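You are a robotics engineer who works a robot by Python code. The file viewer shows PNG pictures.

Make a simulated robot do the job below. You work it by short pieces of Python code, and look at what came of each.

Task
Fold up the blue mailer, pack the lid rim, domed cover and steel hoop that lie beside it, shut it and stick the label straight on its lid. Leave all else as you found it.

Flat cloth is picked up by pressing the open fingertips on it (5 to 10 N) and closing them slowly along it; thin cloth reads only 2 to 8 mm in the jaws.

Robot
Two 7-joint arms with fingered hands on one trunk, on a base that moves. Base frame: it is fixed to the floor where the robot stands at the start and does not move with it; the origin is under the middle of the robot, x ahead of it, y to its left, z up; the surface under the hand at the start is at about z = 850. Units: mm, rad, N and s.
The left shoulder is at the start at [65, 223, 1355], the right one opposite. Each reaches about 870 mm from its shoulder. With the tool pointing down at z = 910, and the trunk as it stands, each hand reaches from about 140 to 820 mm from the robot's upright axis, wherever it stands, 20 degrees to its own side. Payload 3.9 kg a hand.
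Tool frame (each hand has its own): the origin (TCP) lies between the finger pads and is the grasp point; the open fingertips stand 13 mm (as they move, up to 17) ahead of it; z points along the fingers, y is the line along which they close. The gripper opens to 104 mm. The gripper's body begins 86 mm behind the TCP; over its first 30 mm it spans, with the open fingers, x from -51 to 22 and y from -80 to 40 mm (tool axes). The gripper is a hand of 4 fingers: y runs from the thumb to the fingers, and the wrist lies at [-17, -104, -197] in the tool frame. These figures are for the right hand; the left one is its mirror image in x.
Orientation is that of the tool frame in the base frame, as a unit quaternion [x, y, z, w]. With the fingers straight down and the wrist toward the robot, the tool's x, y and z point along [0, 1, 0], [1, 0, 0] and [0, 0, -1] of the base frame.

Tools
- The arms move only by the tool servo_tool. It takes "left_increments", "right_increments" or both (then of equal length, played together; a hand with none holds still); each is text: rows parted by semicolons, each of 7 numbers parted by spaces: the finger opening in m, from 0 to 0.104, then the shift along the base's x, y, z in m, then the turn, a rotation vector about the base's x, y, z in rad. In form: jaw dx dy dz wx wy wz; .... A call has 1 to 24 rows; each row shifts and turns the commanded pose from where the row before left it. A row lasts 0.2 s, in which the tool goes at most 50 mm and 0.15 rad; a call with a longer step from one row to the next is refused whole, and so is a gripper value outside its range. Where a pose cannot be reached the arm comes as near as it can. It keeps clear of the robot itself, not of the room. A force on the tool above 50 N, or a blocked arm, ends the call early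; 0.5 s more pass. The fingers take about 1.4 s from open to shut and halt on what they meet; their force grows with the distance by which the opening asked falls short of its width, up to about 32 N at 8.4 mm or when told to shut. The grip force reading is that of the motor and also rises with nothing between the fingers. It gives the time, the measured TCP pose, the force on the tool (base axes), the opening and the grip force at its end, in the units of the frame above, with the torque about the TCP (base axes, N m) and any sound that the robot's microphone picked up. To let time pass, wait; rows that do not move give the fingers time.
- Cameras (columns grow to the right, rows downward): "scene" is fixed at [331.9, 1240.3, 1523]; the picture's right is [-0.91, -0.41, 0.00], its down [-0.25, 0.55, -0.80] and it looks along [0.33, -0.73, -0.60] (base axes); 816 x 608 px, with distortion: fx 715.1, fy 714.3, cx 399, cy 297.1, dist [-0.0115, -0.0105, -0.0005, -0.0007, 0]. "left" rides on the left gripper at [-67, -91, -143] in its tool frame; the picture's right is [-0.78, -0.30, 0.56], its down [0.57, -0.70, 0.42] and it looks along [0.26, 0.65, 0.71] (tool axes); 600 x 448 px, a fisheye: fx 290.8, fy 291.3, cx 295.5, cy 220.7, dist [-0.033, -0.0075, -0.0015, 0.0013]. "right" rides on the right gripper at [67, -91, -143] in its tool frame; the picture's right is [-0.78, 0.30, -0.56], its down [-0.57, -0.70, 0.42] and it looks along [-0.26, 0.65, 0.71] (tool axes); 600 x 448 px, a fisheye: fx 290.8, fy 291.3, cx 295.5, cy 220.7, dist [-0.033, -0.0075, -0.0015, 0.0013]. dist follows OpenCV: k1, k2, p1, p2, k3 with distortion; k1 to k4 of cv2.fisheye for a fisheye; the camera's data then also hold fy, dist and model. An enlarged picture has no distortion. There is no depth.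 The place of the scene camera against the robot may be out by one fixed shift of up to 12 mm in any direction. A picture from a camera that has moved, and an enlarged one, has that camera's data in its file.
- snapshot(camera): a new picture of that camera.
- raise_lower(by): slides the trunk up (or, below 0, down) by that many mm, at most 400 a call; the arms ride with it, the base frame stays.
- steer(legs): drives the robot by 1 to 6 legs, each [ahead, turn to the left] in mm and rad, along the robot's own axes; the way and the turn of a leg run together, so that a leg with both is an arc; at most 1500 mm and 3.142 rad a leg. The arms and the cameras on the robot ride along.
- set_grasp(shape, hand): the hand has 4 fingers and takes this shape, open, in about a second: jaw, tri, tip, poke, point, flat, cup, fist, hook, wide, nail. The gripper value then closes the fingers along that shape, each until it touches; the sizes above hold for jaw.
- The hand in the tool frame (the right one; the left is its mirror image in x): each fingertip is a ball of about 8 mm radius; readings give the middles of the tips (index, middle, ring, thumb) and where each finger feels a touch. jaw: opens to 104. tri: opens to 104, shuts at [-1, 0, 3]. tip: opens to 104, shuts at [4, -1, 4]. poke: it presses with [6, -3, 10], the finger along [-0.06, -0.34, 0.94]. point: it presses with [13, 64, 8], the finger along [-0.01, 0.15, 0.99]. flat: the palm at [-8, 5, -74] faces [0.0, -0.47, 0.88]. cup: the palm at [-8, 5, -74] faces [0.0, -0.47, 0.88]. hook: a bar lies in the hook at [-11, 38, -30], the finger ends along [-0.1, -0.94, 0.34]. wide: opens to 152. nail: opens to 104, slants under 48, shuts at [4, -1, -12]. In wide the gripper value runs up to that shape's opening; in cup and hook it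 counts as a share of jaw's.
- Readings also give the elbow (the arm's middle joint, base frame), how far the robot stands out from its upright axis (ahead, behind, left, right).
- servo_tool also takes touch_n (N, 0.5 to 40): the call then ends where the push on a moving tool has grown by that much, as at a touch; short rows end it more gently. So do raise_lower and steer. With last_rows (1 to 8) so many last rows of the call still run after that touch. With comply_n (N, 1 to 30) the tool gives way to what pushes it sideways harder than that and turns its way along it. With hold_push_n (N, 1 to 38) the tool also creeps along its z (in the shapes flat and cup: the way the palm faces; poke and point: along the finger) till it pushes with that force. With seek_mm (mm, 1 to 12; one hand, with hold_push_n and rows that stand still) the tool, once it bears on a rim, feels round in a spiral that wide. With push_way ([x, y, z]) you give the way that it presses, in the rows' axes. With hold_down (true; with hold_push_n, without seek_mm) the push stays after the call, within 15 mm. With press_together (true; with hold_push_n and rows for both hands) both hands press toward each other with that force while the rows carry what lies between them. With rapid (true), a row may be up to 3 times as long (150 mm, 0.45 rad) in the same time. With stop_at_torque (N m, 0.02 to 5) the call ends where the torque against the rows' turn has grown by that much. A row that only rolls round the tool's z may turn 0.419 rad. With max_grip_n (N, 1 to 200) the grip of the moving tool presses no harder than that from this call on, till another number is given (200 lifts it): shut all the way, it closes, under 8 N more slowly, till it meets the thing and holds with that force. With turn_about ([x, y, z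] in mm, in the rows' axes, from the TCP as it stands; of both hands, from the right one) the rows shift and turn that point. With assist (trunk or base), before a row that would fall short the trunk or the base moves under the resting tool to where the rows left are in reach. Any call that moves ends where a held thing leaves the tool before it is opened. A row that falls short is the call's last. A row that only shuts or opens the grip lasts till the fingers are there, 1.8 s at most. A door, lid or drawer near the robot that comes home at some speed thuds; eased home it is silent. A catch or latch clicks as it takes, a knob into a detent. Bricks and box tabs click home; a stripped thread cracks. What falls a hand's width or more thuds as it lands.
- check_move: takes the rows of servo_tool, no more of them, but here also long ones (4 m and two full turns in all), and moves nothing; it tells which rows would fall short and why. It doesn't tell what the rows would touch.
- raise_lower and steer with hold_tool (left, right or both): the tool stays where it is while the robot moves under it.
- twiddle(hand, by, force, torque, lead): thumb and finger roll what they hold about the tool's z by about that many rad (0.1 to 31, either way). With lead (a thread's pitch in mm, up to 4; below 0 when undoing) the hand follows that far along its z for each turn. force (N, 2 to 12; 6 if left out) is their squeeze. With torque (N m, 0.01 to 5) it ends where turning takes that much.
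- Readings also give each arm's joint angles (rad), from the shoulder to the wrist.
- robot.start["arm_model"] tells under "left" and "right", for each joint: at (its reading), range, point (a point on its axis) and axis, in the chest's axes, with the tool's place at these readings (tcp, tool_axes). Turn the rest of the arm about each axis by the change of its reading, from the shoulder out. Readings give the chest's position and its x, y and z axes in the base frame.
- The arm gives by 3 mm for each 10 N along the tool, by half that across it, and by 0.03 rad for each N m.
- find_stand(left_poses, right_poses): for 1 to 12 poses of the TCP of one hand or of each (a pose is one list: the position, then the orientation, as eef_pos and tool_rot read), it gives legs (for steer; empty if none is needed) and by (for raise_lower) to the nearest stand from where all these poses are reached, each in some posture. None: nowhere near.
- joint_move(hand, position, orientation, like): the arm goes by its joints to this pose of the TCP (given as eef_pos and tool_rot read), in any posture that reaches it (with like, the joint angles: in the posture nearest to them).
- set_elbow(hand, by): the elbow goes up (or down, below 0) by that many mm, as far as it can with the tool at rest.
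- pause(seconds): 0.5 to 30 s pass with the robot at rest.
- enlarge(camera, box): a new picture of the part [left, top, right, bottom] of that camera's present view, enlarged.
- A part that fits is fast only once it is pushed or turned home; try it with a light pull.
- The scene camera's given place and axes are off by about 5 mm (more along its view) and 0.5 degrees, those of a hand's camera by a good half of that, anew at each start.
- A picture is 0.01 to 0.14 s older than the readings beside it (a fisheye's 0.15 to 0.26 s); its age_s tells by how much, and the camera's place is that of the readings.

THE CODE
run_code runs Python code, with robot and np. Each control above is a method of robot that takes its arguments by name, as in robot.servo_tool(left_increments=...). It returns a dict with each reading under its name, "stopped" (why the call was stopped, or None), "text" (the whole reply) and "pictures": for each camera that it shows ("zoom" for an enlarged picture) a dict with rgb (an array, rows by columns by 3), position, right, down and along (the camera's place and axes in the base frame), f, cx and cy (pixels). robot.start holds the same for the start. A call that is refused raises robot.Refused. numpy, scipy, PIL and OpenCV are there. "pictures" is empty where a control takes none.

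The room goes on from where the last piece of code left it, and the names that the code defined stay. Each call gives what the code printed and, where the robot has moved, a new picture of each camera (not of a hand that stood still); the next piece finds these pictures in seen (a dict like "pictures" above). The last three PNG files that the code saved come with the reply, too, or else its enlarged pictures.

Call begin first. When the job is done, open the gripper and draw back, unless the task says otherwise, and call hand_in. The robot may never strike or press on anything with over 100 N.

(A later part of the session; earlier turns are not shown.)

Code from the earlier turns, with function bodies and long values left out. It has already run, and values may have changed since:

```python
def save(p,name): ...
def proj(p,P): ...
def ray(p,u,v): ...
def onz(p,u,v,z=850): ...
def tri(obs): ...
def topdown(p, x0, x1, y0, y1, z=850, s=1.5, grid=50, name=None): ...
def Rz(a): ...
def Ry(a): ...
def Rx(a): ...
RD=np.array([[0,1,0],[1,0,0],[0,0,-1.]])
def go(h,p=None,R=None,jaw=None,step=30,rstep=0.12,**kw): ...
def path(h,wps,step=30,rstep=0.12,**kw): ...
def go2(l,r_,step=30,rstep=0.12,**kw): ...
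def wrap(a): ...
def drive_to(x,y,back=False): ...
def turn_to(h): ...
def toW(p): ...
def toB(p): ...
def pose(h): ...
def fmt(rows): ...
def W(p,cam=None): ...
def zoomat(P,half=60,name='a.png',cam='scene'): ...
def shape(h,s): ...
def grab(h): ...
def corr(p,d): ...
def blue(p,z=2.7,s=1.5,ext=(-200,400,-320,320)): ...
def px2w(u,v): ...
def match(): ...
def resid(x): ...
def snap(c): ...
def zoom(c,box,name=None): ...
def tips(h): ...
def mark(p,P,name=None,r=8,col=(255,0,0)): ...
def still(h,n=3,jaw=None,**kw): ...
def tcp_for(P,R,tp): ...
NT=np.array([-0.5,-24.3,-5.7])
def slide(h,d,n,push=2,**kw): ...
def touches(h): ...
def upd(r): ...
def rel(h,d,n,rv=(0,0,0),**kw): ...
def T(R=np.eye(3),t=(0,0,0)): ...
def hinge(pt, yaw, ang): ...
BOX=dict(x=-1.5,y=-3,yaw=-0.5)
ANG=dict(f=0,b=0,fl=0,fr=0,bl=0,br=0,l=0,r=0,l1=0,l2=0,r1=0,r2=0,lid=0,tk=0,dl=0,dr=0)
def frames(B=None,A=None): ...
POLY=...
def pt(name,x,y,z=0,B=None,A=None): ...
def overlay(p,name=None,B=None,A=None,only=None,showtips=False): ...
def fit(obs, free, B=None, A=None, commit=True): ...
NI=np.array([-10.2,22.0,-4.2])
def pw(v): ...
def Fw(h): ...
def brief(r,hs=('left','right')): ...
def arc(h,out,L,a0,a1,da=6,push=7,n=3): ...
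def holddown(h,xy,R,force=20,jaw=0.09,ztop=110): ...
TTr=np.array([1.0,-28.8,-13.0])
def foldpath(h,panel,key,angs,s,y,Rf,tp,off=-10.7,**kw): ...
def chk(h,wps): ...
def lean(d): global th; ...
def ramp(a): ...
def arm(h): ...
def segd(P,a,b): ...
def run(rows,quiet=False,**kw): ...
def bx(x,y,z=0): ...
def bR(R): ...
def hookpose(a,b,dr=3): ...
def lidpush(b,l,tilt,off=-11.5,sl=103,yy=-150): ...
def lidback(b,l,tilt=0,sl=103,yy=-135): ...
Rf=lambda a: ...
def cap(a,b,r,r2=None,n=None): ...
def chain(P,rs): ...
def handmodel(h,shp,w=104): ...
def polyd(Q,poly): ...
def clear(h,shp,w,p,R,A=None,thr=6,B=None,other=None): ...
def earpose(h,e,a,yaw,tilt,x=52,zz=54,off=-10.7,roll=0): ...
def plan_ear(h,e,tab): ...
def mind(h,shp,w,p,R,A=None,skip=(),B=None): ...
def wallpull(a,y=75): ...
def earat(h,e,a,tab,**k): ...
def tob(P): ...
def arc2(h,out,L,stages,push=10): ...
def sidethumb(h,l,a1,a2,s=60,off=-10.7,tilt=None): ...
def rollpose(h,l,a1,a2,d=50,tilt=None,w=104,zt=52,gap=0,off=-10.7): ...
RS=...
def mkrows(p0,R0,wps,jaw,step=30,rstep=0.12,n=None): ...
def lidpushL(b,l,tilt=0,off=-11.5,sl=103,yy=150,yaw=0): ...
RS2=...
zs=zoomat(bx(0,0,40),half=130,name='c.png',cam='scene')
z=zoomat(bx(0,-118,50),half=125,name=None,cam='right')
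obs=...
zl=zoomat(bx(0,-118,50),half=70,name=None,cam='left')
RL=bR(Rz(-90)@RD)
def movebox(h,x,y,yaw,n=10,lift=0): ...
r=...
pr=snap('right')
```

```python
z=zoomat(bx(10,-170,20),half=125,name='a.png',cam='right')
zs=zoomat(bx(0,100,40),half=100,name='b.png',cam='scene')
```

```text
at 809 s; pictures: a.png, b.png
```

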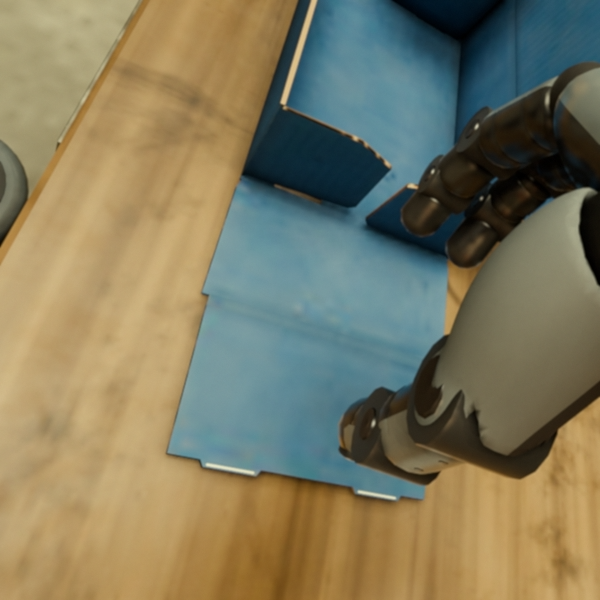

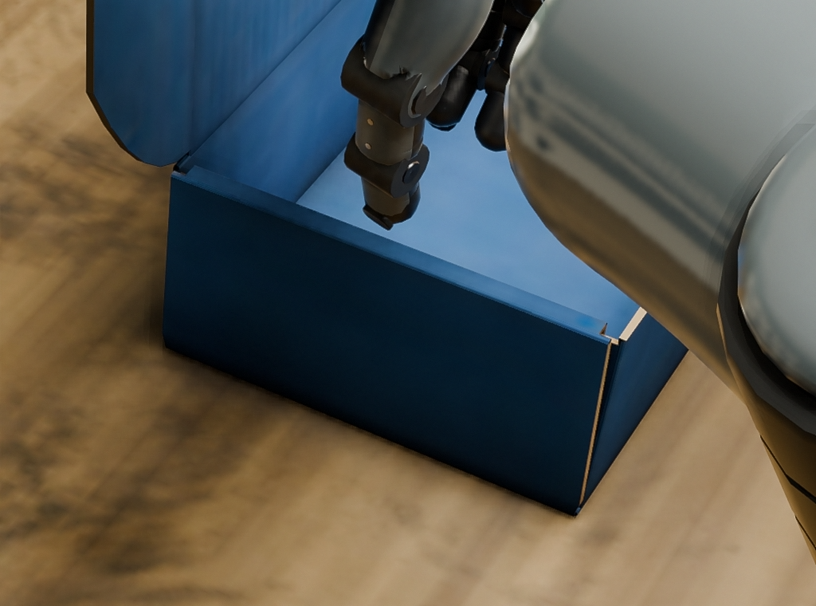

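```python
obs=[(z,(202,293),'r',(73,-77)),(z,(166,453),'r2',(73,-71)),(z,(424,499),'r2',(73,71)),(zs,(575,516),'base',(-77,121,-2.7)),(zs,(163,346),'base',(77,121,-2.7))]
fit(obs,['x','y','yaw'])
print(tob(onz(z,166,453,2.7)),tob(onz(z,424,499,2.7)))
RH=bR(Rz(-75)@RD)
print(clear('left','jaw',45,bx(5,50,14),RH), '|', clear('left','jaw',45,bx(5,50,110),RH))
r=holddown('left',bx(0,45,0)[:2],RH,force=22,jaw=0.045)
shape('right','nail')
RN=bR(Rz(90)@Ry(-4.5)@RD); print(NT,NI,TTr)
pN=tcp_for(bx(0,-284,0),RN,NT)
print(pN, clear('right','nail',40,pN,RN))
chk('right',[(pN+[0,0,60],RN),(pN,RN)])
```

```text
{'x': np.float64(-40.8), 'y': np.float64(56.7), 'yaw': np.float64(9.1)} res [2.3 0.9 0.6 0.6 0.4]
[ -71.2 -273.6    2.7] [  71.5 -274.     2.7]
I-table 2, I-base -0, M-table 2, M-base -0, R-base 4, T-table 3, T-base 1, T-fl 5, T-l1 3, T-l2 -3 | 
t=812.1 STOP:stopped in row 4 (left hand): the force on the tool changed by as much as was asked; the commanded p | l p[-46.4 102.2  15.3] F[-0.1 -0.2  0.3] w44.8 g0.1 touch I[-46.   67.4   2.2]
t=813.6 | l p[-44.2 100.4  15.7] F[-1.7  1.8 17.8] w46.1 g0.1 touch I[-44.2  66.8   3.3] T[-63.  133.2   2.8] | left_hold=22
right nail [[11.7, 58.5, 2.7], [-10.9, -3.7, -41.7], [-30.5, -6.7, -52.3], [0.1, -59.0, 1.5]] 99.4 None
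[ -0.5 -24.3  -5.7] [-10.2  22.   -4.2] [  1.  -28.8 -13. ]
[  -0.4 -199.4   -3.8] I-table 2, I-r2 -0, T-table -2
every row is in reach
right fingertips at the last pose, as now bent (base frame): [[461.0, 190.0, 846.0], [475.0, 123.0, 886.0], [494.0, 115.0, 896.0], [457.0, 71.0, 839.0]]
at 815 s; pictures: scene, right, left
```

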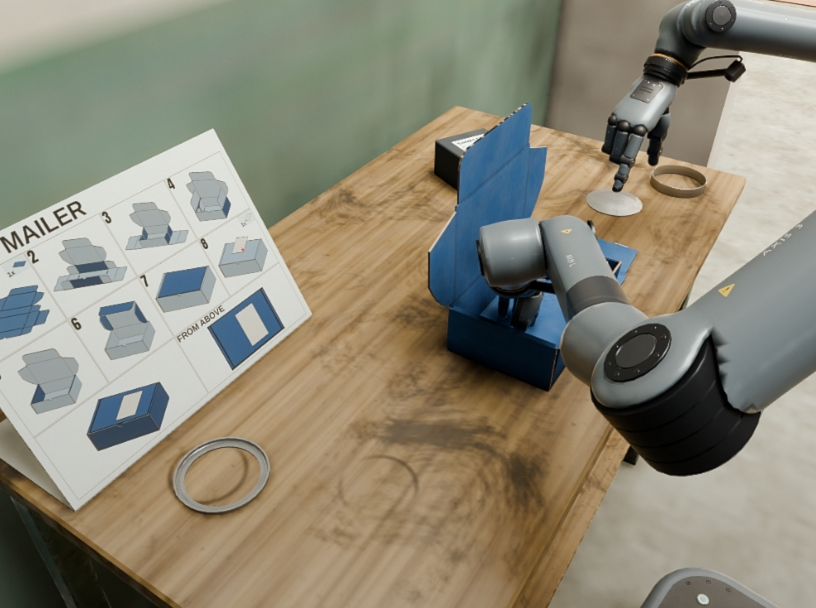

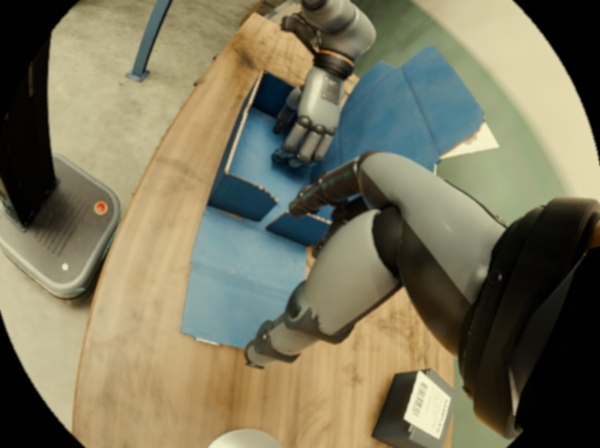

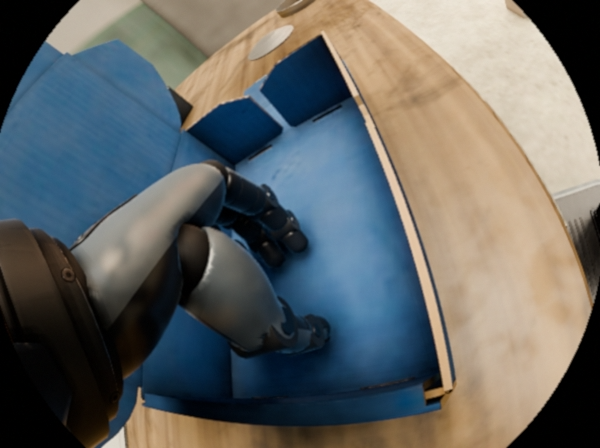

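```python
r=go('right',pN+[0,0,50],RN,jaw=0.04,quiet=True)
r=still('right',2,quiet=True)
r=go('right',pN+[0,0,8],RN,step=15,quiet=True)
r=go('right',pN+[0,0,-4],RN,step=2,touch_n=2)
inR=bR(np.eye(3))@np.array([0,1.,0])
for i in range(5):
    r=slide('right',inR*3,2,push=1.5)
    f=Fw('right')@inR; print('  f_in',f,tob(tips('right')[3]))
    if f<-4 or r['stopped']: break
z=zoomat(bx(0,-275,3),half=60,name='a.png',cam='right')
```

```text
t=820.3 STOP:stopped in row 6 (right hand): the force on the tool changed by as much as was asked; the commanded  | r p[   0.3 -200.5   -3.2] F[-0.5 -0.1  1.3] w39.8 g0.2 touch I[ -16.8 -181.1    1.7] T[   3.2 -231.    -0.3] | left_hold=22
t=821.2 | r p[   0.2 -198.    -1.1] F[-0.8 -0.5  0.3] w41.6 g0.0 touch T[   4.1 -229.6    2.1] | left_hold=22
  f_in -0.32236448566767617 [  -0.2 -288.1   10. ]
t=822.1 | r p[   0.9 -195.1   -3.1] F[-0.4 -0.1 -0.1] w39.5 g0.0 touch T[   5. -224.   -1.] | left_hold=22
  f_in -0.05523579301889992 [   1.4 -284.6    7. ]
t=823.0 | r p[   0.9 -192.    -2.4] F[0.4 0.1 2.6] w39.8 g0.0 touch I[ -16.6 -172.8    2.9] T[   3.6 -222.9    0.4] | left_hold=22
  f_in 0.05523579301889992 [   0.7 -281.8    8.2]
t=823.7 | r p[   0.  -189.2   -1.7] F[ 0.6 -2.9  2.6] w41.3 g0.1 touch T[   5.6 -217.1    2.1] | left_hold=22
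  f_in -2.9136441397038686 [   1.6 -280.5    8.7]
t=824.4 | r p[  -0.3 -188.1   -1.5] F[ 1.  -5.   3.1] w40.0 g0.1 touch T[   6.2 -213.3    1.5] | left_hold=22
  f_in -5.120185501339983 [   0.8 -278.4    9. ]
at 824 s; pictures: scene, right, left, a.png
```

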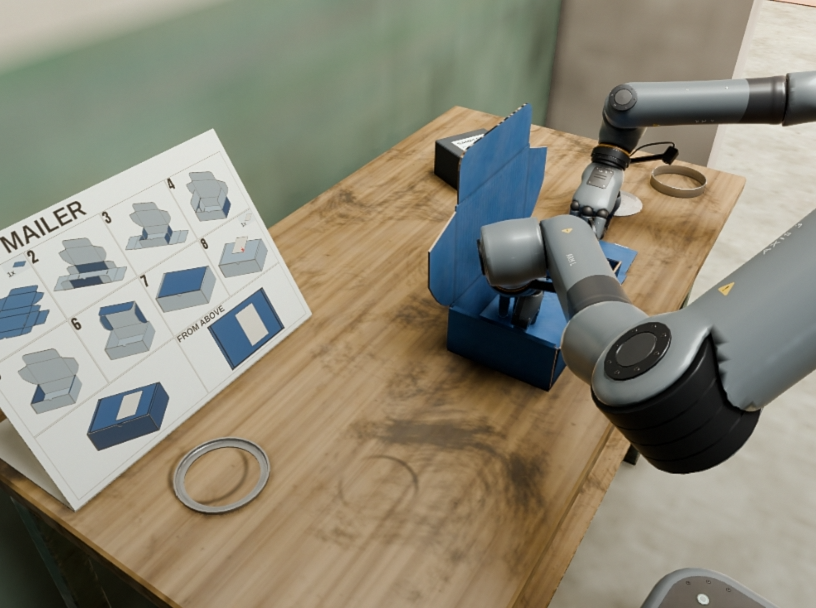

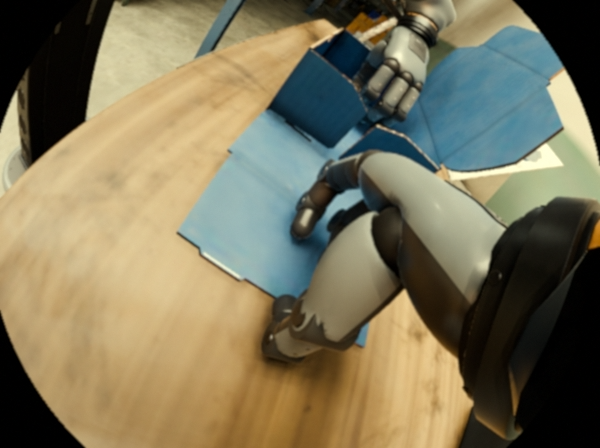

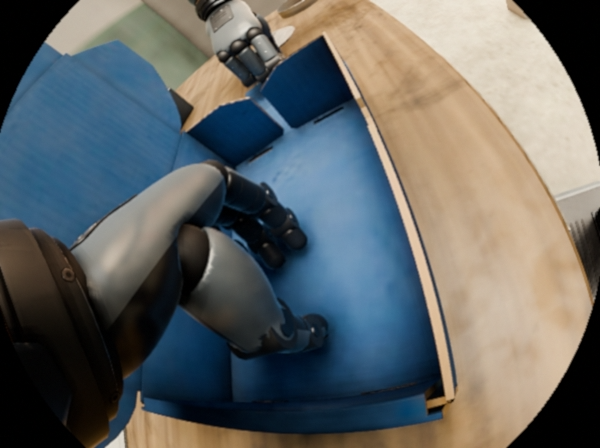

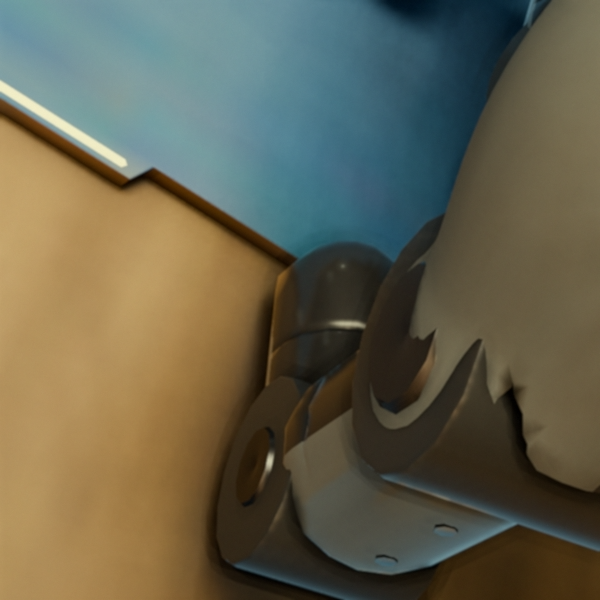

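```python
r=still('right',4,hold_push_n=10,push_way=pw(inR))
ok=arc2('right',-inR,77,[(0,20,6),(20,42,6),(42,66,6)])
print(ok)
```

```text
t=825.3 | r p[  -0.3 -188.2   -1.8] F[ 1.3 -7.7  3.9] w40.1 g0.0 touch T[   6.3 -214.     1.4] | left_hold=22
t=826.9 | r p[  -0.5 -182.7   23.6] F[  1.7 -11.9   3.4] w40.4 g0.0 touch T[   7.9 -204.    27.6] | left_hold=22
   box [   7.  -265.1   27.6]
t=828.6 | r p[  -3.5 -167.2   51.1] F[ 1.8 -7.   5.7] w39.7 g0.1 touch T[   3.9 -188.2   55.2] | left_hold=22
   box [   5.6 -248.9   55.2]
t=830.3 | r p[  -7.7 -138.4   70.9] F[ 0.9 -2.9  5.5] w39.1 g0.1 touch T[  -7.4 -160.3   74. ] | left_hold=22
   box [  -1.2 -219.6   74. ]
True
at 830 s; pictures: scene, right
```

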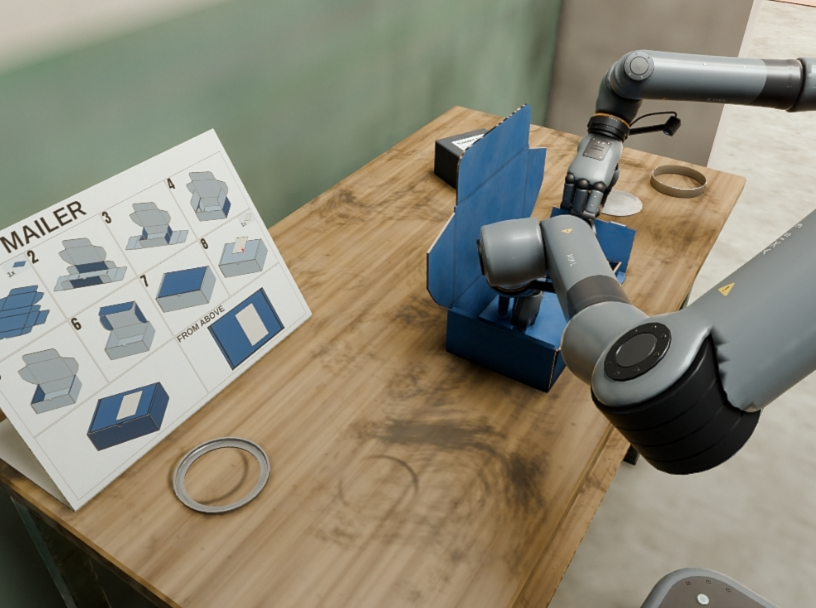

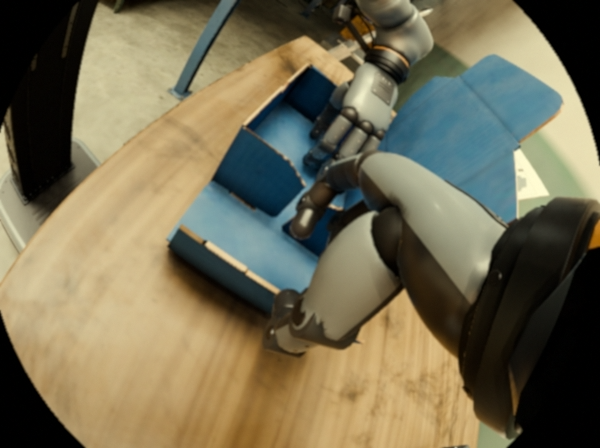

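```python
r=rel('right',-inR*6+[0,0,14],3)
r=rel('right',-inR*40+[0,0,20],3)
z=zoomat(bx(-10,-210,20),half=125,name='a.png',cam='right')
```

```text
t=831.3 | r p[  -7.5 -142.2   81.6] F[-0.8 -0.1  0.5] w39.5 g0.0 | left_hold=22
t=832.5 | r p[  -0.3 -181.8  101.7] F[-1.   0.8 -0.2] w39.4 g0.1 | left_hold=22
at 832 s; pictures: scene, right, a.png
```

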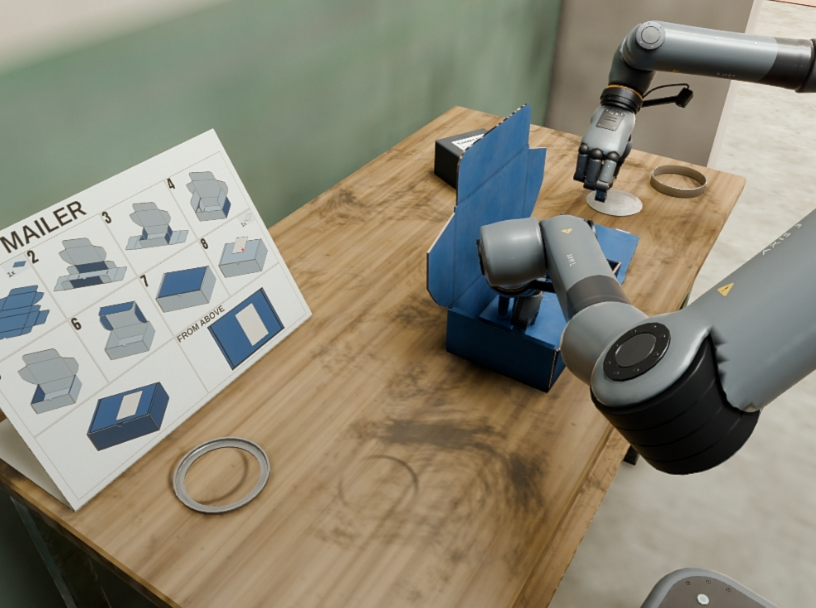

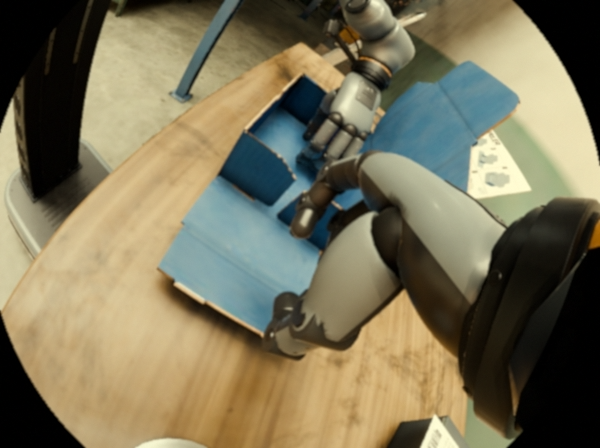

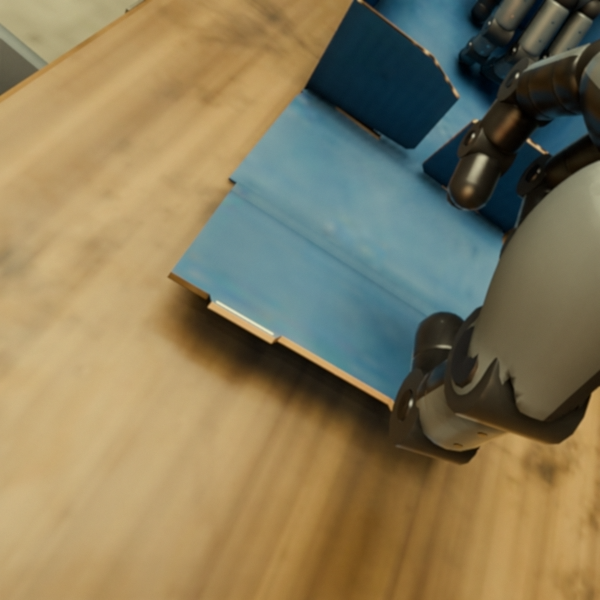

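```python
ANG.update(r1=25)
fit([(z,(171,272),'r2',(73,-71)),(z,(229,178),'r',(73,-77)),(z,(304,89),'r',(0,-77))],['x','y','r1'],commit=False)
fit([(z,(171,272),'r2',(73,-71))],['r1'])
a=ANG['r1']
for s in (100,85,72,60):
    (p,R),A=sidethumb('right',0,a-3,0,s=s); print(s,tob(p),clear('right','nail',40,p,R,thr=5))
seq=[(5,28,5),(15,31,8),(30,32,9),(45,32,9),(60,32,9),(70,32,9),(80,32,9),(88,33,9),(90,40,10)]
pl,Rl=pose('left')
for q in seq:
    th=sum(q); (p,R),A=sidethumb('right',*q,tilt=min(14,np.interp(th,[25,50,90,130,150],[-12,-5,3,22,32]))); print(q,tob(p),clear('right','nail',40,p,R,A,thr=5,other=('left','jaw',45,pl,Rl)))
```

```text
{'x': np.float64(-41.2), 'y': np.float64(59.7), 'r1': np.float64(27.5)} res [0.1 2.1 2.4]
{'r1': np.float64(29.9)} res [0.3]
100 [   1.  -263.8   35.3] 
85 [   1.  -250.4   28.5] 
72 [   1.  -238.8   22.6] T-r2 4
60 [   1.  -228.1   17.2] T-r2 3
(5, 28, 5) [   1.  -223.3   33.5] T-r2 -0
(15, 31, 8) [   1.  -210.7   59.1] T-r2 -0
(30, 32, 9) [   1.  -187.9   87.4] T-r2 -0
(45, 32, 9) [   1.  -160.1  107.6] T-r2 -0
(60, 32, 9) [   1.  -128.6  118.4] T-r2 -0
(70, 32, 9) [   1.  -106.5  120.3] T-r2 -0
(80, 32, 9) [  1.  -83.  119.8] T-r2 -0
(88, 33, 9) [  1.  -63.  116.2] T-r2 -0
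(90, 40, 10) [  1.  -50.7 109.4] I-opalm 9, I-oI 10, T-r2 -0
at 832 s; pictures: none, as the robot has not moved
```

```python
BOX['y']+=2.0; ANG['r1']=28
(p,R),A=sidethumb('right',0,25,0,s=100)
r=go('right',p+[0,0,45]-inR*5,R,quiet=True)
r=path('right',[(sidethumb('right',0,25,0,s=s)[0][0],R,None) for s in (100,85,72,60)],step=12)
def stp(q,**kw):
    th=sum(q); (p,R),A=sidethumb('right',*q,tilt=min(14,np.interp(th,[25,50,90,130,150],[-12,-5,3,22,32])))
    return go('right',p,R,step=10,**kw)
if not r['stopped']:
  for q in seq[:5]:
    r=stp(q)
    if r['stopped'] or np.linalg.norm(Fw('right'))>12: break
```

```text
t=835.6 | r p[  -5.4 -168.2   14.2] F[-0.4  0.6  0.4] w39.4 g0.0 | left_hold=22
t=836.6 | r p[  -2.5 -160.    33. ] F[ 1.   0.  -0.1] w39.4 g0.2 touch T[   2.4 -185.    48.3] | left_hold=22
t=838.2 | r p[  -6.7 -149.3   60.4] F[-0.2 -1.   0. ] w39.4 g0.0 touch T[  -3.5 -172.4   75.7] | left_hold=22
t=839.4 | r p[ -10.5 -126.    89.1] F[-0.1 -0.7  0.6] w39.4 g0.0 touch T[  -8.8 -146.9  103.7] | left_hold=22
t=840.6 | r p[-14.6 -99.6 106.4] F[-0.1 -1.2 -0.1] w39.7 g0.0 touch T[ -12.3 -119.8  120.9] | left_hold=22
t=841.9 | r p[-19.1 -67.8 117.9] F[ 0.1 -0.7 -0.3] w39.6 g0.0 touch T[-14.7 -87.4 130.2] | left_hold=22
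at 842 s; pictures: scene, right
```

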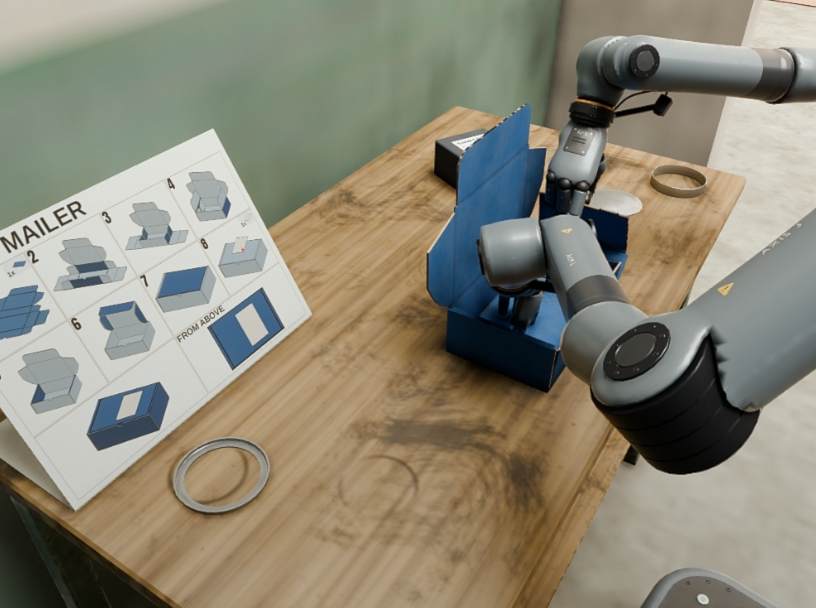

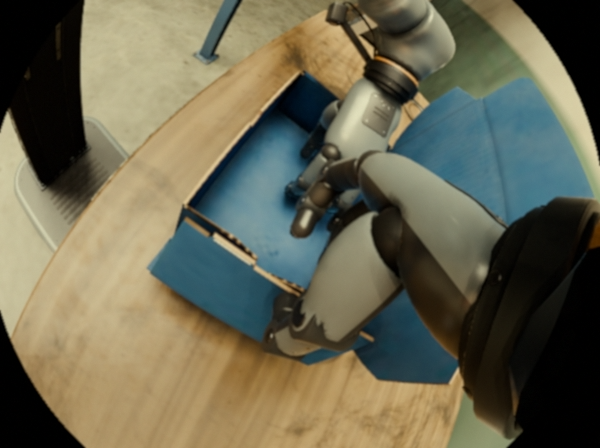

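```python
for q in seq[5:8]:
    r=stp(q)
    if r['stopped'] or np.linalg.norm(Fw('right'))>8: break
zl=zoomat(bx(0,-118,70),half=110,name='a.png',cam='left')
zr=zoomat(bx(-72,-118,70),half=60,name='b.png',cam='right')
```

```text
t=843.0 | r p[-24.6 -47.1 120.1] F[ 0.8 -0.6  1.3] w39.0 g0.1 touch T[-17.2 -66.4 130. ] | left_hold=22
t=844.1 | r p[-26.6 -22.  120.5] F[ 0.9 -0.5  0.7] w39.2 g0.1 touch T[-18.2 -41.2 130.8] | left_hold=22
t=844.8 | r p[-28.8  -3.3 118.3] F[-0.9 -0.8  0. ] w39.2 g0.0 touch T[-20.4 -22.1 128.8] | left_hold=22
at 845 s; pictures: scene, right, a.png, b.png
```

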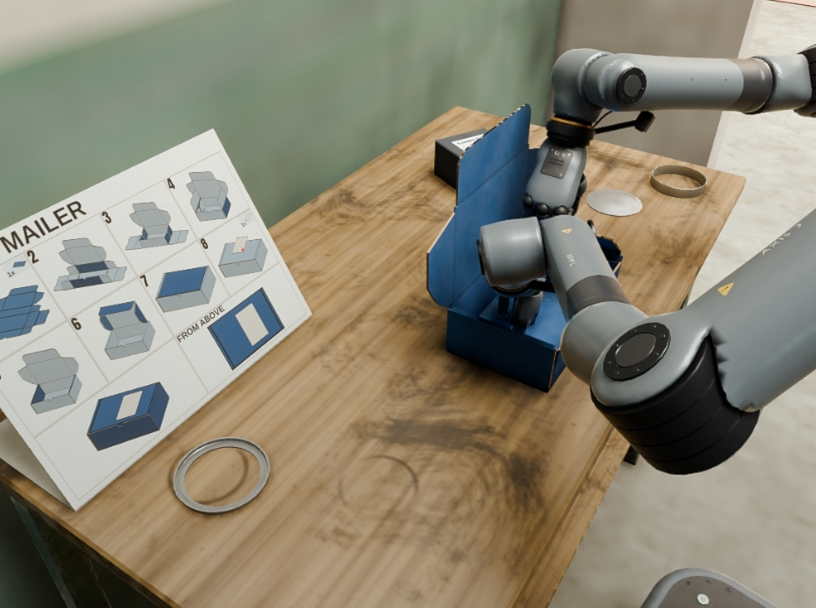

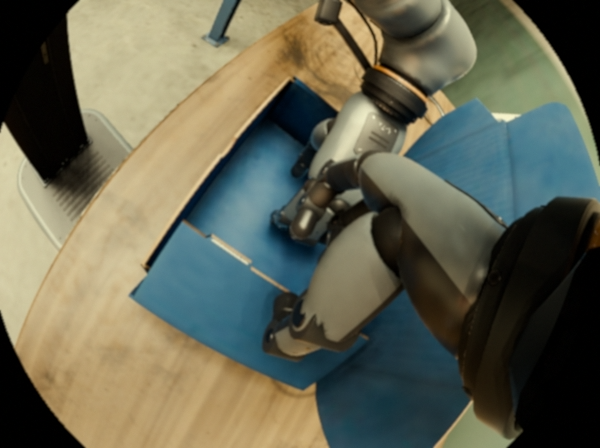

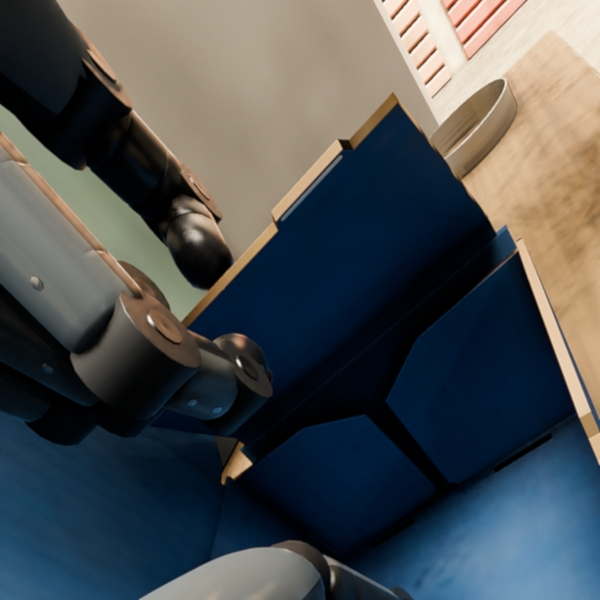

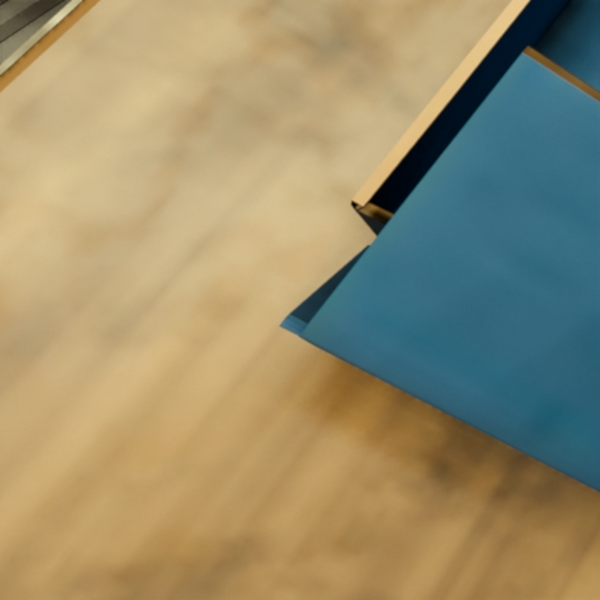

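```python
r=stp((90,38,10))
for q in [(80,32,9),(65,30,5),(50,27,0),(40,22,0)]:
    r=stp(q,quiet=True)
    if r['stopped']: break
brief(r,('right',))
r=rel('right',-inR*5+[0,0,55],4)
r=rel('right',-inR*70+[0,0,0],4)
shape('right','jaw')
zr=zoomat(bx(-20,-150,70),half=125,name='b.png',cam='right')
zl=zoomat(bx(0,-140,70),half=110,name='a.png',cam='left')
```

```text
t=845.7 | r p[-30.9   6.1 109.8] F[ 0.5 -1.7  0.8] w39.2 g0.0 touch T[-22.7 -11.7 120.6] | left_hold=22
t=851.2 | r p[ -10.9 -126.5   94.8] F[-0.3 -0.2  0. ] w39.5 g0.1 | left_hold=22
t=852.5 | r p[  -9.8 -132.2  147.8] F[-1.1  0.7  0.3] w39.5 g0.0 | left_hold=22
t=853.8 | r p[   0.6 -200.9  148.8] F[-0.4  0.4 -0.4] w39.5 g0.0 | left_hold=22
right jaw [[11.9, 57.9, 2.9], [-11.7, 54.0, 4.6], [-33.3, 50.6, 1.2], [-0.3, -58.1, 0.7]] 94.1 None
at 855 s; pictures: scene, right, b.png, a.png
```

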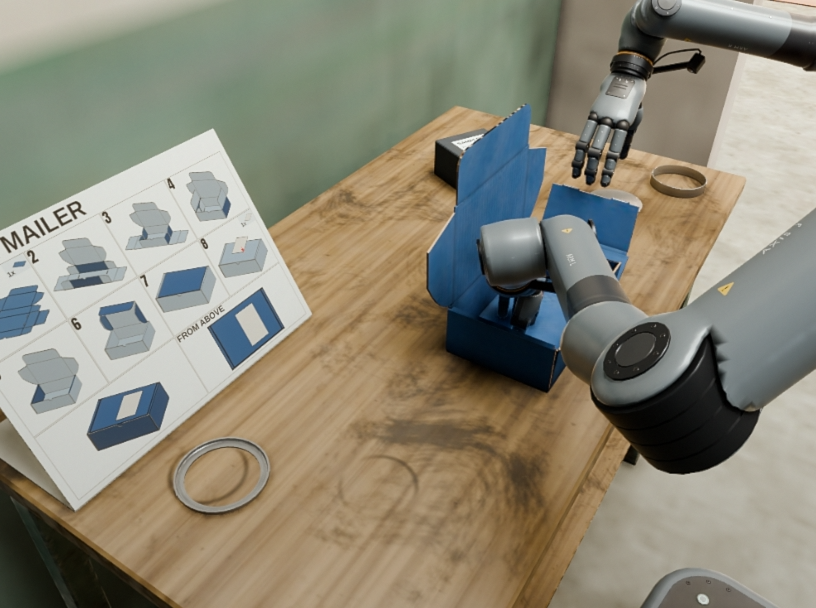

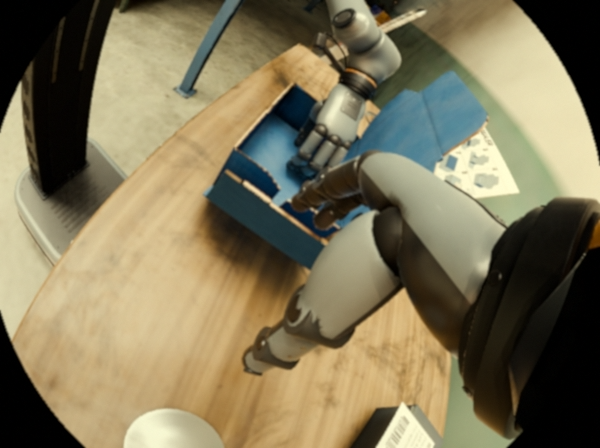

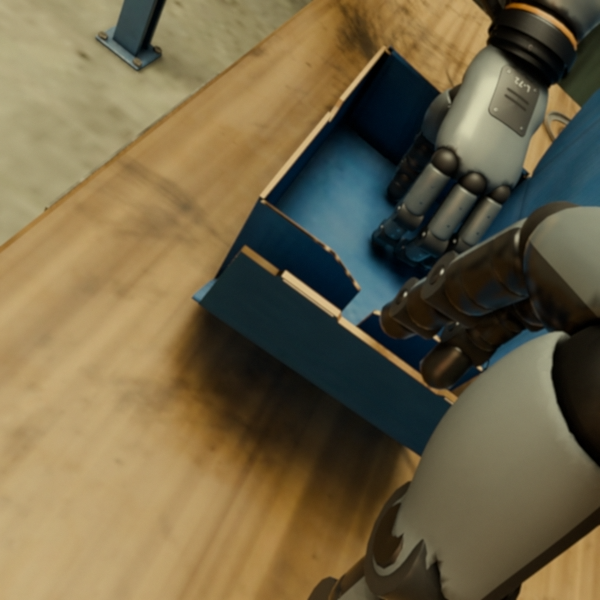

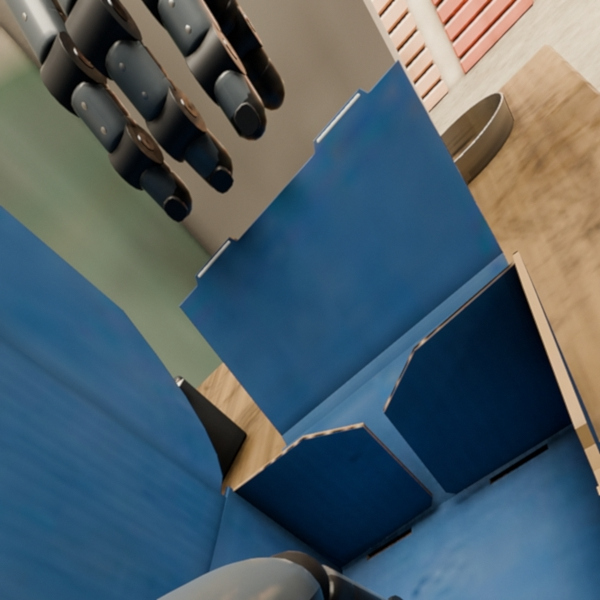

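```python
ANG.update(r=52,r1=30,r2=3)
fit([(zl,(398,61),'r2',(73,-71)),(zl,(180,306),'r2',(73,71)),(zr,(245,245),'r2',(73,-71)),(zr,(194,297),'r',(73,-77,-2.7)),(zr,(262,198),'f',(75,117)),(zl,(516,253),'f',(75,117))],['r','r1','x','y','f'])
fit([(zl,(386,412),'fr',(70.5,-57)),(zr,(359,289),'fr',(70.5,-57))],['fr'])
X,e=tri([(zl,386,412),(zr,359,289)]); print('front ear tip',tob(X),e)
X,e=tri([(zl,362,424),(zr,375,311)]); print('back ear tip',tob(X),e)
X,e=tri([(zl,516,253),(zr,262,198)]); print('front wall corner',tob(X),e)
overlay(zl,'a.png');overlay(zr,'b.png')
pl,Rl=pose('left')
for q in RS[:6]+RS2+RS[8:]:
    (p,R,w),A,tl,ww=rollpose('right',**q); print(list(q.values()),tob(p),round(tl),round(ww),clear('right','jaw',min(104,ww),p,R,A,thr=4,other=('left','jaw',45,pl,Rl)))
```

```text
{'r': np.float64(39.7), 'r1': np.float64(26.0), 'x': np.float64(-42.1), 'y': np.float64(63.9), 'f': np.float64(86.7)} res [1.6 1.6 1.6 1.  3.5 2.3]
{'fr': np.float64(91.2)} res [3.3 2.4]
front ear tip [  -7.9 -115.1   60.8] [1.3504882438721364, 1.3504882438721475]
back ear tip [   6.6 -121.5   60.2] [1.3557098478928724, 1.3557098478928902]
front wall corner [ -80.2 -118.7   74.9] [1.4337548292612525, 1.4337548292612556]
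[54, 30, 0, 52, -42, 90, -22] [  -6.  -232.8   86.8] -42 90 
[62, 38, 5, 52, -42, 90] [  -6.  -191.4   95.7] -42 90 I-r2 0, M-r2 0, R-r2 4
[75, 45, 8, 52, -42, 90] [  -6.  -152.8   95.3] -42 90 I-r2 0, M-r2 0
[88, 50, 9, 52, -40, 90] [  -6.  -121.3   87.3] -40 90 I-r2 0, M-r2 0
[90, 66, 10, 50, -36, 80] [  -6.  -107.2   76.3] -36 80 I-r2 0, M-r2 0, R-r2 4
[90, 82, 12, 48, 4] [  -6.  -100.2   72.7] -22 62 I-r2 0, M-r2 0, R-r2 4
[90, 60, 25, 43, 1] [  -6.  -103.1   77.5] -33 57 I-r2 0, M-r2 0, R-r2 4, T-r 2
[90, 65, 40, 44, 1] [  -6.  -100.6   69.8] -20 53 I-r2 0, M-r2 0, R-r2 3, T-r 1
[90, 72, 50, 44, 0.5] [  -6.  -100.6   62.9] -9 47 I-r2 -0, M-r2 -0, R-r2 3, T-r 1
[90, 80, 58, 44, 48] [  -6.  -102.5   54.7] -1 40 I-r2 -0, M-r2 -0, R-r2 3, T-r 0
[90, 85, 66, 44, 44] [  -6.  -105.5   48.4] 4 34 I-r2 -0, M-r2 -0, R-r2 2, T-r 0
[90, 90, 54, 44, 46] [  -6.  -103.7   51. ] 2 38 I-r2 -0, M-r2 -0, R-r2 2, T-r 0
[90, 90, 70, 44, 40] [  -6.  -108.2   43.8] 6 29 I-r2 -0, M-r2 -0, R-r2 2, T-r 0
[90, 90, 88, 44, 36] [  -6.  -114.3   38.8] 12 16 I-r2 -0, M-r2 -0, R-r2 1, T-r 0
at 855 s; pictures: a.png, b.png
```

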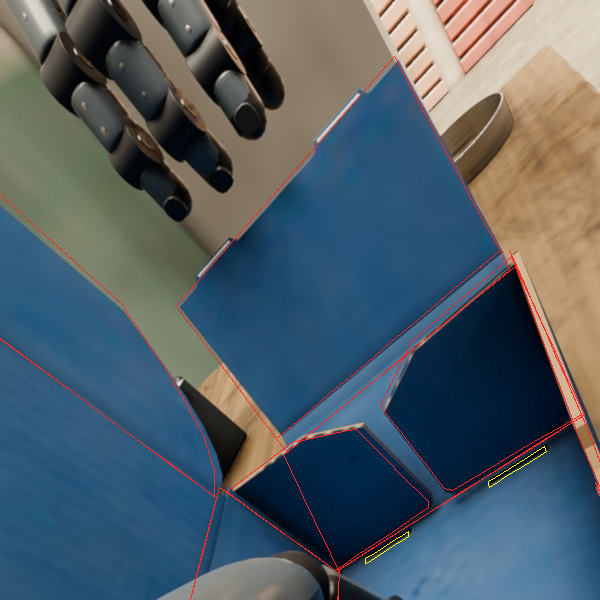

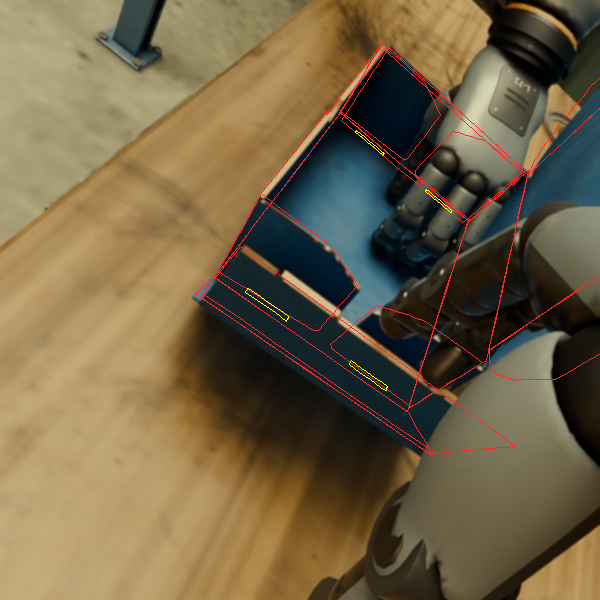

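```python
BOX['y']=61.5
RSr=[dict(l=40,a1=26,a2=3,d=52,tilt=-42,w=90,off=-24),dict(l=50,a1=34,a2=5,d=52,tilt=-42,w=90)]+RS[1:6]
for q in RSr:
    (p,R,w),A,tl,ww=rollpose('right',**q); print(list(q.values()),tob(p),'wrist',tob(p+R@np.array([-17,-104,-197.])),clear('right','jaw',min(104,ww),p,R,A if q['l']>40 else None,thr=4))
chk('right',[(rollpose('right',**RSr[0])[0][0]+[0,0,60]-inR*30,rollpose('right',**RSr[0])[0][1])]+[rollpose('right',**q)[0][:2] for q in RSr])
```

```text
[40, 26, 3, 52, -42, 90, -24] [  -6.  -262.1   64.5] wrist [  11.  -471.3  141.3] 
[50, 34, 5, 52, -42, 90] [  -6.  -221.1   86. ] wrist [  11.  -430.3  162.8] I-r2 0, M-r2 0, R-r2 3
[62, 38, 5, 52, -42, 90] [  -6.  -191.4   95.7] wrist [  11.  -400.5  172.5] I-r2 0, M-r2 0, R-r2 4
[75, 45, 8, 52, -42, 90] [  -6.  -152.8   95.3] wrist [  11.  -361.9  172.1] I-r2 0, M-r2 0
[88, 50, 9, 52, -40, 90] [  -6.  -121.3   87.3] wrist [  11.  -327.6  171.3] I-r2 0, M-r2 0
[90, 66, 10, 50, -36, 80] [  -6.  -107.2   76.3] wrist [  11.  -307.1  174.5] I-r2 0, M-r2 0, R-r2 4
[90, 82, 12, 48, 4] [  -6.  -100.2   72.7] wrist [  11.  -271.3  215.3] I-r2 0, M-r2 0, R-r2 4
every row is in reach
right fingertips at the last pose, as now bent (base frame): [[476.0, 351.0, 943.0], [499.0, 350.0, 941.0], [523.0, 345.0, 944.0], [474.0, 240.0, 898.0]]
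at 857 s; pictures: scene
```

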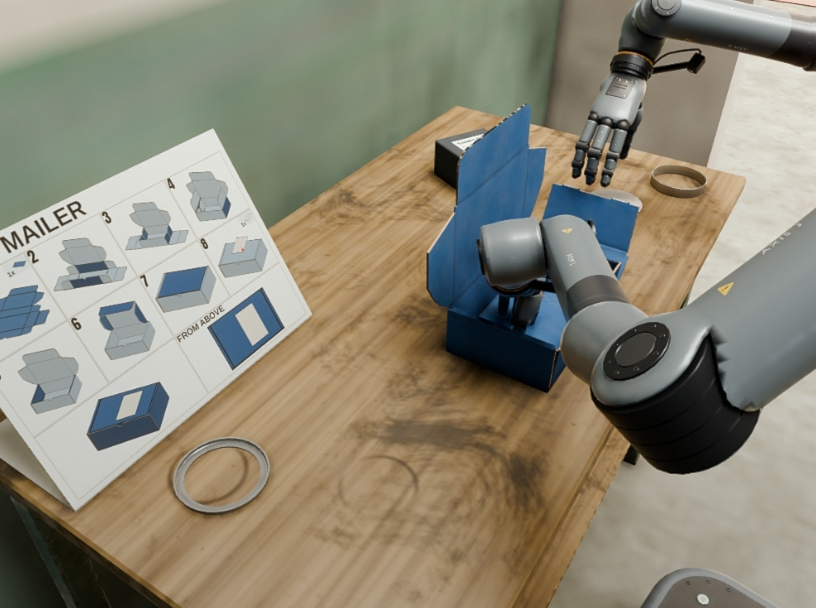

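```python
def rgo(q,**kw):
    (p,R,w),A,tl,ww=rollpose('right',**q)
    return go('right',p,R,jaw=min(w,0.104),step=10,rstep=0.08,**kw)
(p,R,w),A,tl,ww=rollpose('right',**RSr[0])
r=go('right',p+[0,0,70]-inR*30,R,jaw=0.09,quiet=True)
r=go('right',p+[0,0,10]-inR*15,R,quiet=True)
for q in RSr[:6]:
    r=rgo(q)
    if r['stopped'] or np.linalg.norm(Fw('right'))>10: break
zr=zoomat(bx(-50,-120,70),half=100,name='b.png',cam='right')
zl=zoomat(bx(0,-118,70),half=110,name='a.png',cam='left')
```

```text
t=863.0 | r p[  -7.9 -197.1   63.3] F[-0.6 -0.3  0.9] w92.1 g0.1 | left_hold=22
t=864.4 | r p[ -13.8 -157.1   86.7] F[-0.4  0.3 -0.3] w92.1 g0.1 | left_hold=22
t=865.7 | r p[ -18.1 -129.6   95.2] F[ 1.8 -0.6  1. ] w87.1 g0.0 touch I[-34.5 -79.6 132.9] | left_hold=22
t=866.9 | r p[-22.7 -90.2  94.5] F[-0.3 -0.9  0.4] w90.9 g0.0 touch M[-16.3 -39.9 121. ] | left_hold=22
t=868.2 | r p[-29.  -61.4  88. ] F[ 0.6 -1.8  1. ] w91.4 g0.1 touch M[-27.9  -9.9 113.7] | left_hold=22
t=869.3 | r p[-30.1 -45.4  76.8] F[0.3 0.2 2.6] w66.8 g0.1 touch M[-25.1  -3.9  89.8] | left_hold=22
at 870 s; pictures: scene, right, b.png, a.png
```

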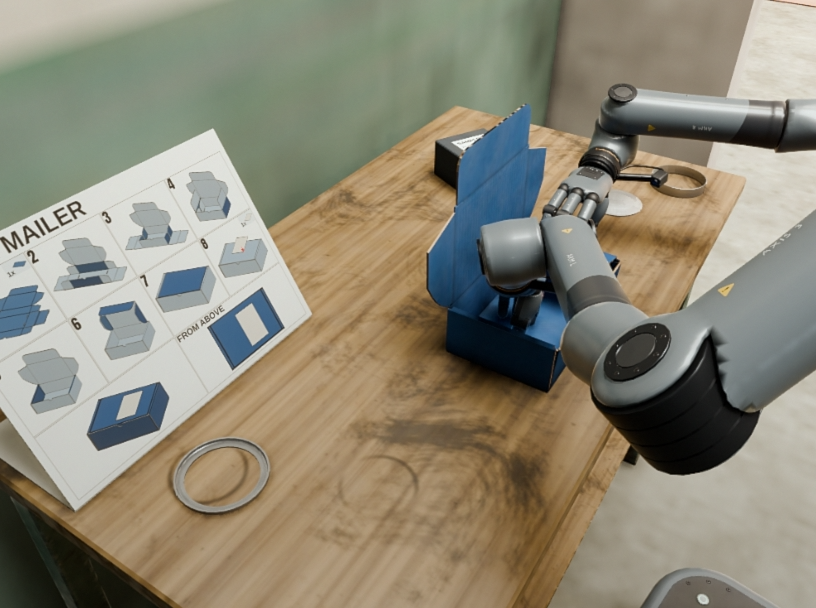

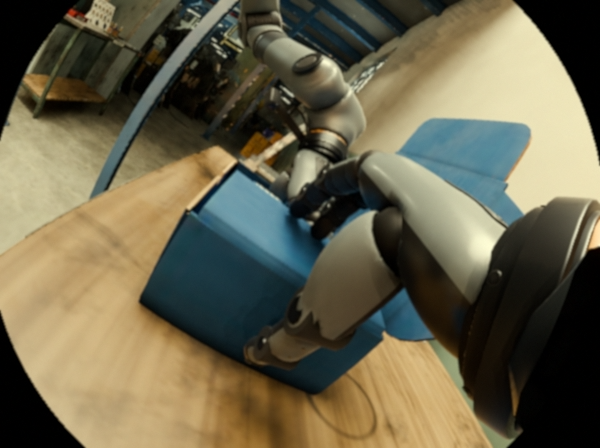

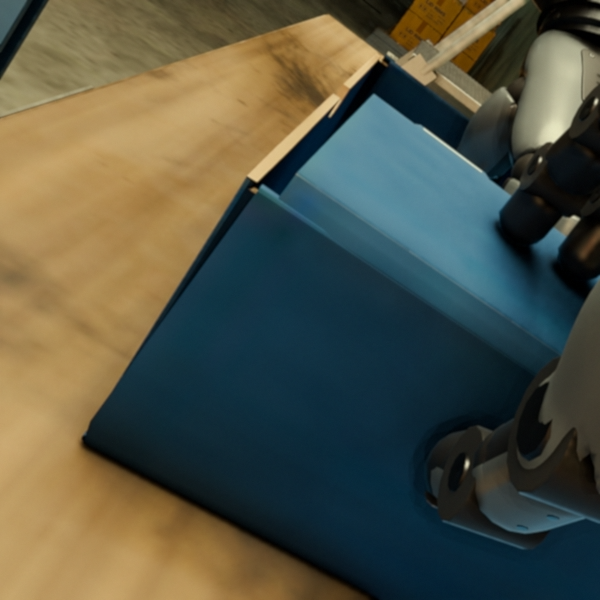

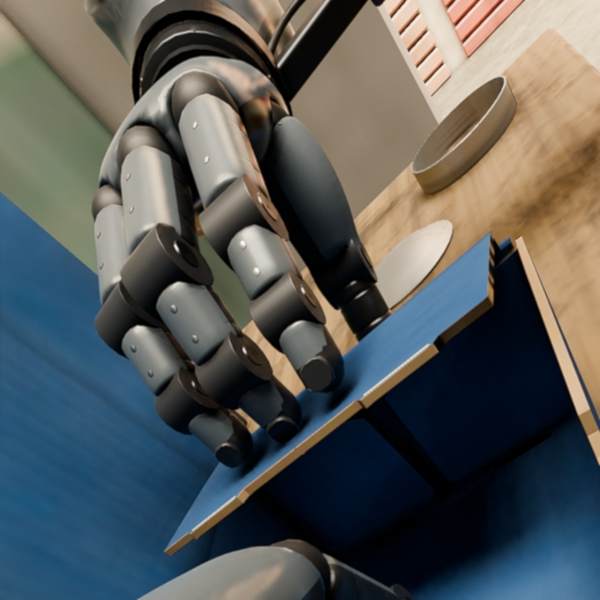

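```python
for n,a,b in (('end',(494,298),(373,94)),('hinge2',(490,235),(296,175)),('outer top',(506,239),(257,193)),('front',(520,238),(249,178))):
    X,e=tri([(zl,*a),(zr,*b)]); print(n,tob(X),e)
r=still('right',2)
print([tob(t) for t in tips('right')])
for q in RS2+RS[9:]:
    (p,R,w),A,tl,ww=rollpose('right',**q); print(list(q.values()),tob(pt('r2',q['d'],0,-10.7,A=A)),tob(p),round(tl),round(ww))
```

```text
end [-70.1 -49.8  92.6] [1.8858872241853917, 1.8858872241853704]
hinge2 [ -72.5 -114.5   82.4] [1.0507620465689136, 1.0507620465688958]
outer top [ -76.4 -119.6   76.2] [0.783279843482903, 0.7832798434829058]
front [ -80.2 -113.8   75.7] [1.2771089734149743, 1.27710897341499]
t=870.6 | r p[-29.8 -44.   77.1] F[ 0.1 -0.3  1.3] w80.6 g0.0 touch I[-46.4  -5.1  94.8] M[-27.8   3.6  95.3] | left_hold=22
[array([-16.5, -66.2, 101.9]), array([  6.1, -65. , 102.2]), array([ 29.8, -66.7, 104.6]), array([  -4. , -144.1,   45.8])]
[90, 60, 25, 43, 1] [ -0.  -70.7  94.4] [  -6.  -103.1   77.5] -33 57
[90, 65, 40, 44, 1] [ -0.  -67.   78.2] [  -6.  -100.6   69.8] -20 53
[90, 72, 50, 44, 0.5] [ -0.  -68.9  64.1] [  -6.  -100.6   62.9] -9 47
[90, 80, 58, 44, 48] [ -0.  -74.2  51.6] [  -6.  -102.5   54.7] -1 40
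[90, 85, 66, 44, 44] [ -0.  -80.8  43.1] [  -6.  -105.5   48.4] 4 34
[90, 90, 70, 44, 40] [ -0.  -86.4  38. ] [  -6.  -108.2   43.8] 6 29
[90, 90, 88, 44, 36] [ -0.  -99.3  32.1] [  -6.  -114.3   38.8] 12 16
at 871 s; pictures: scene
```

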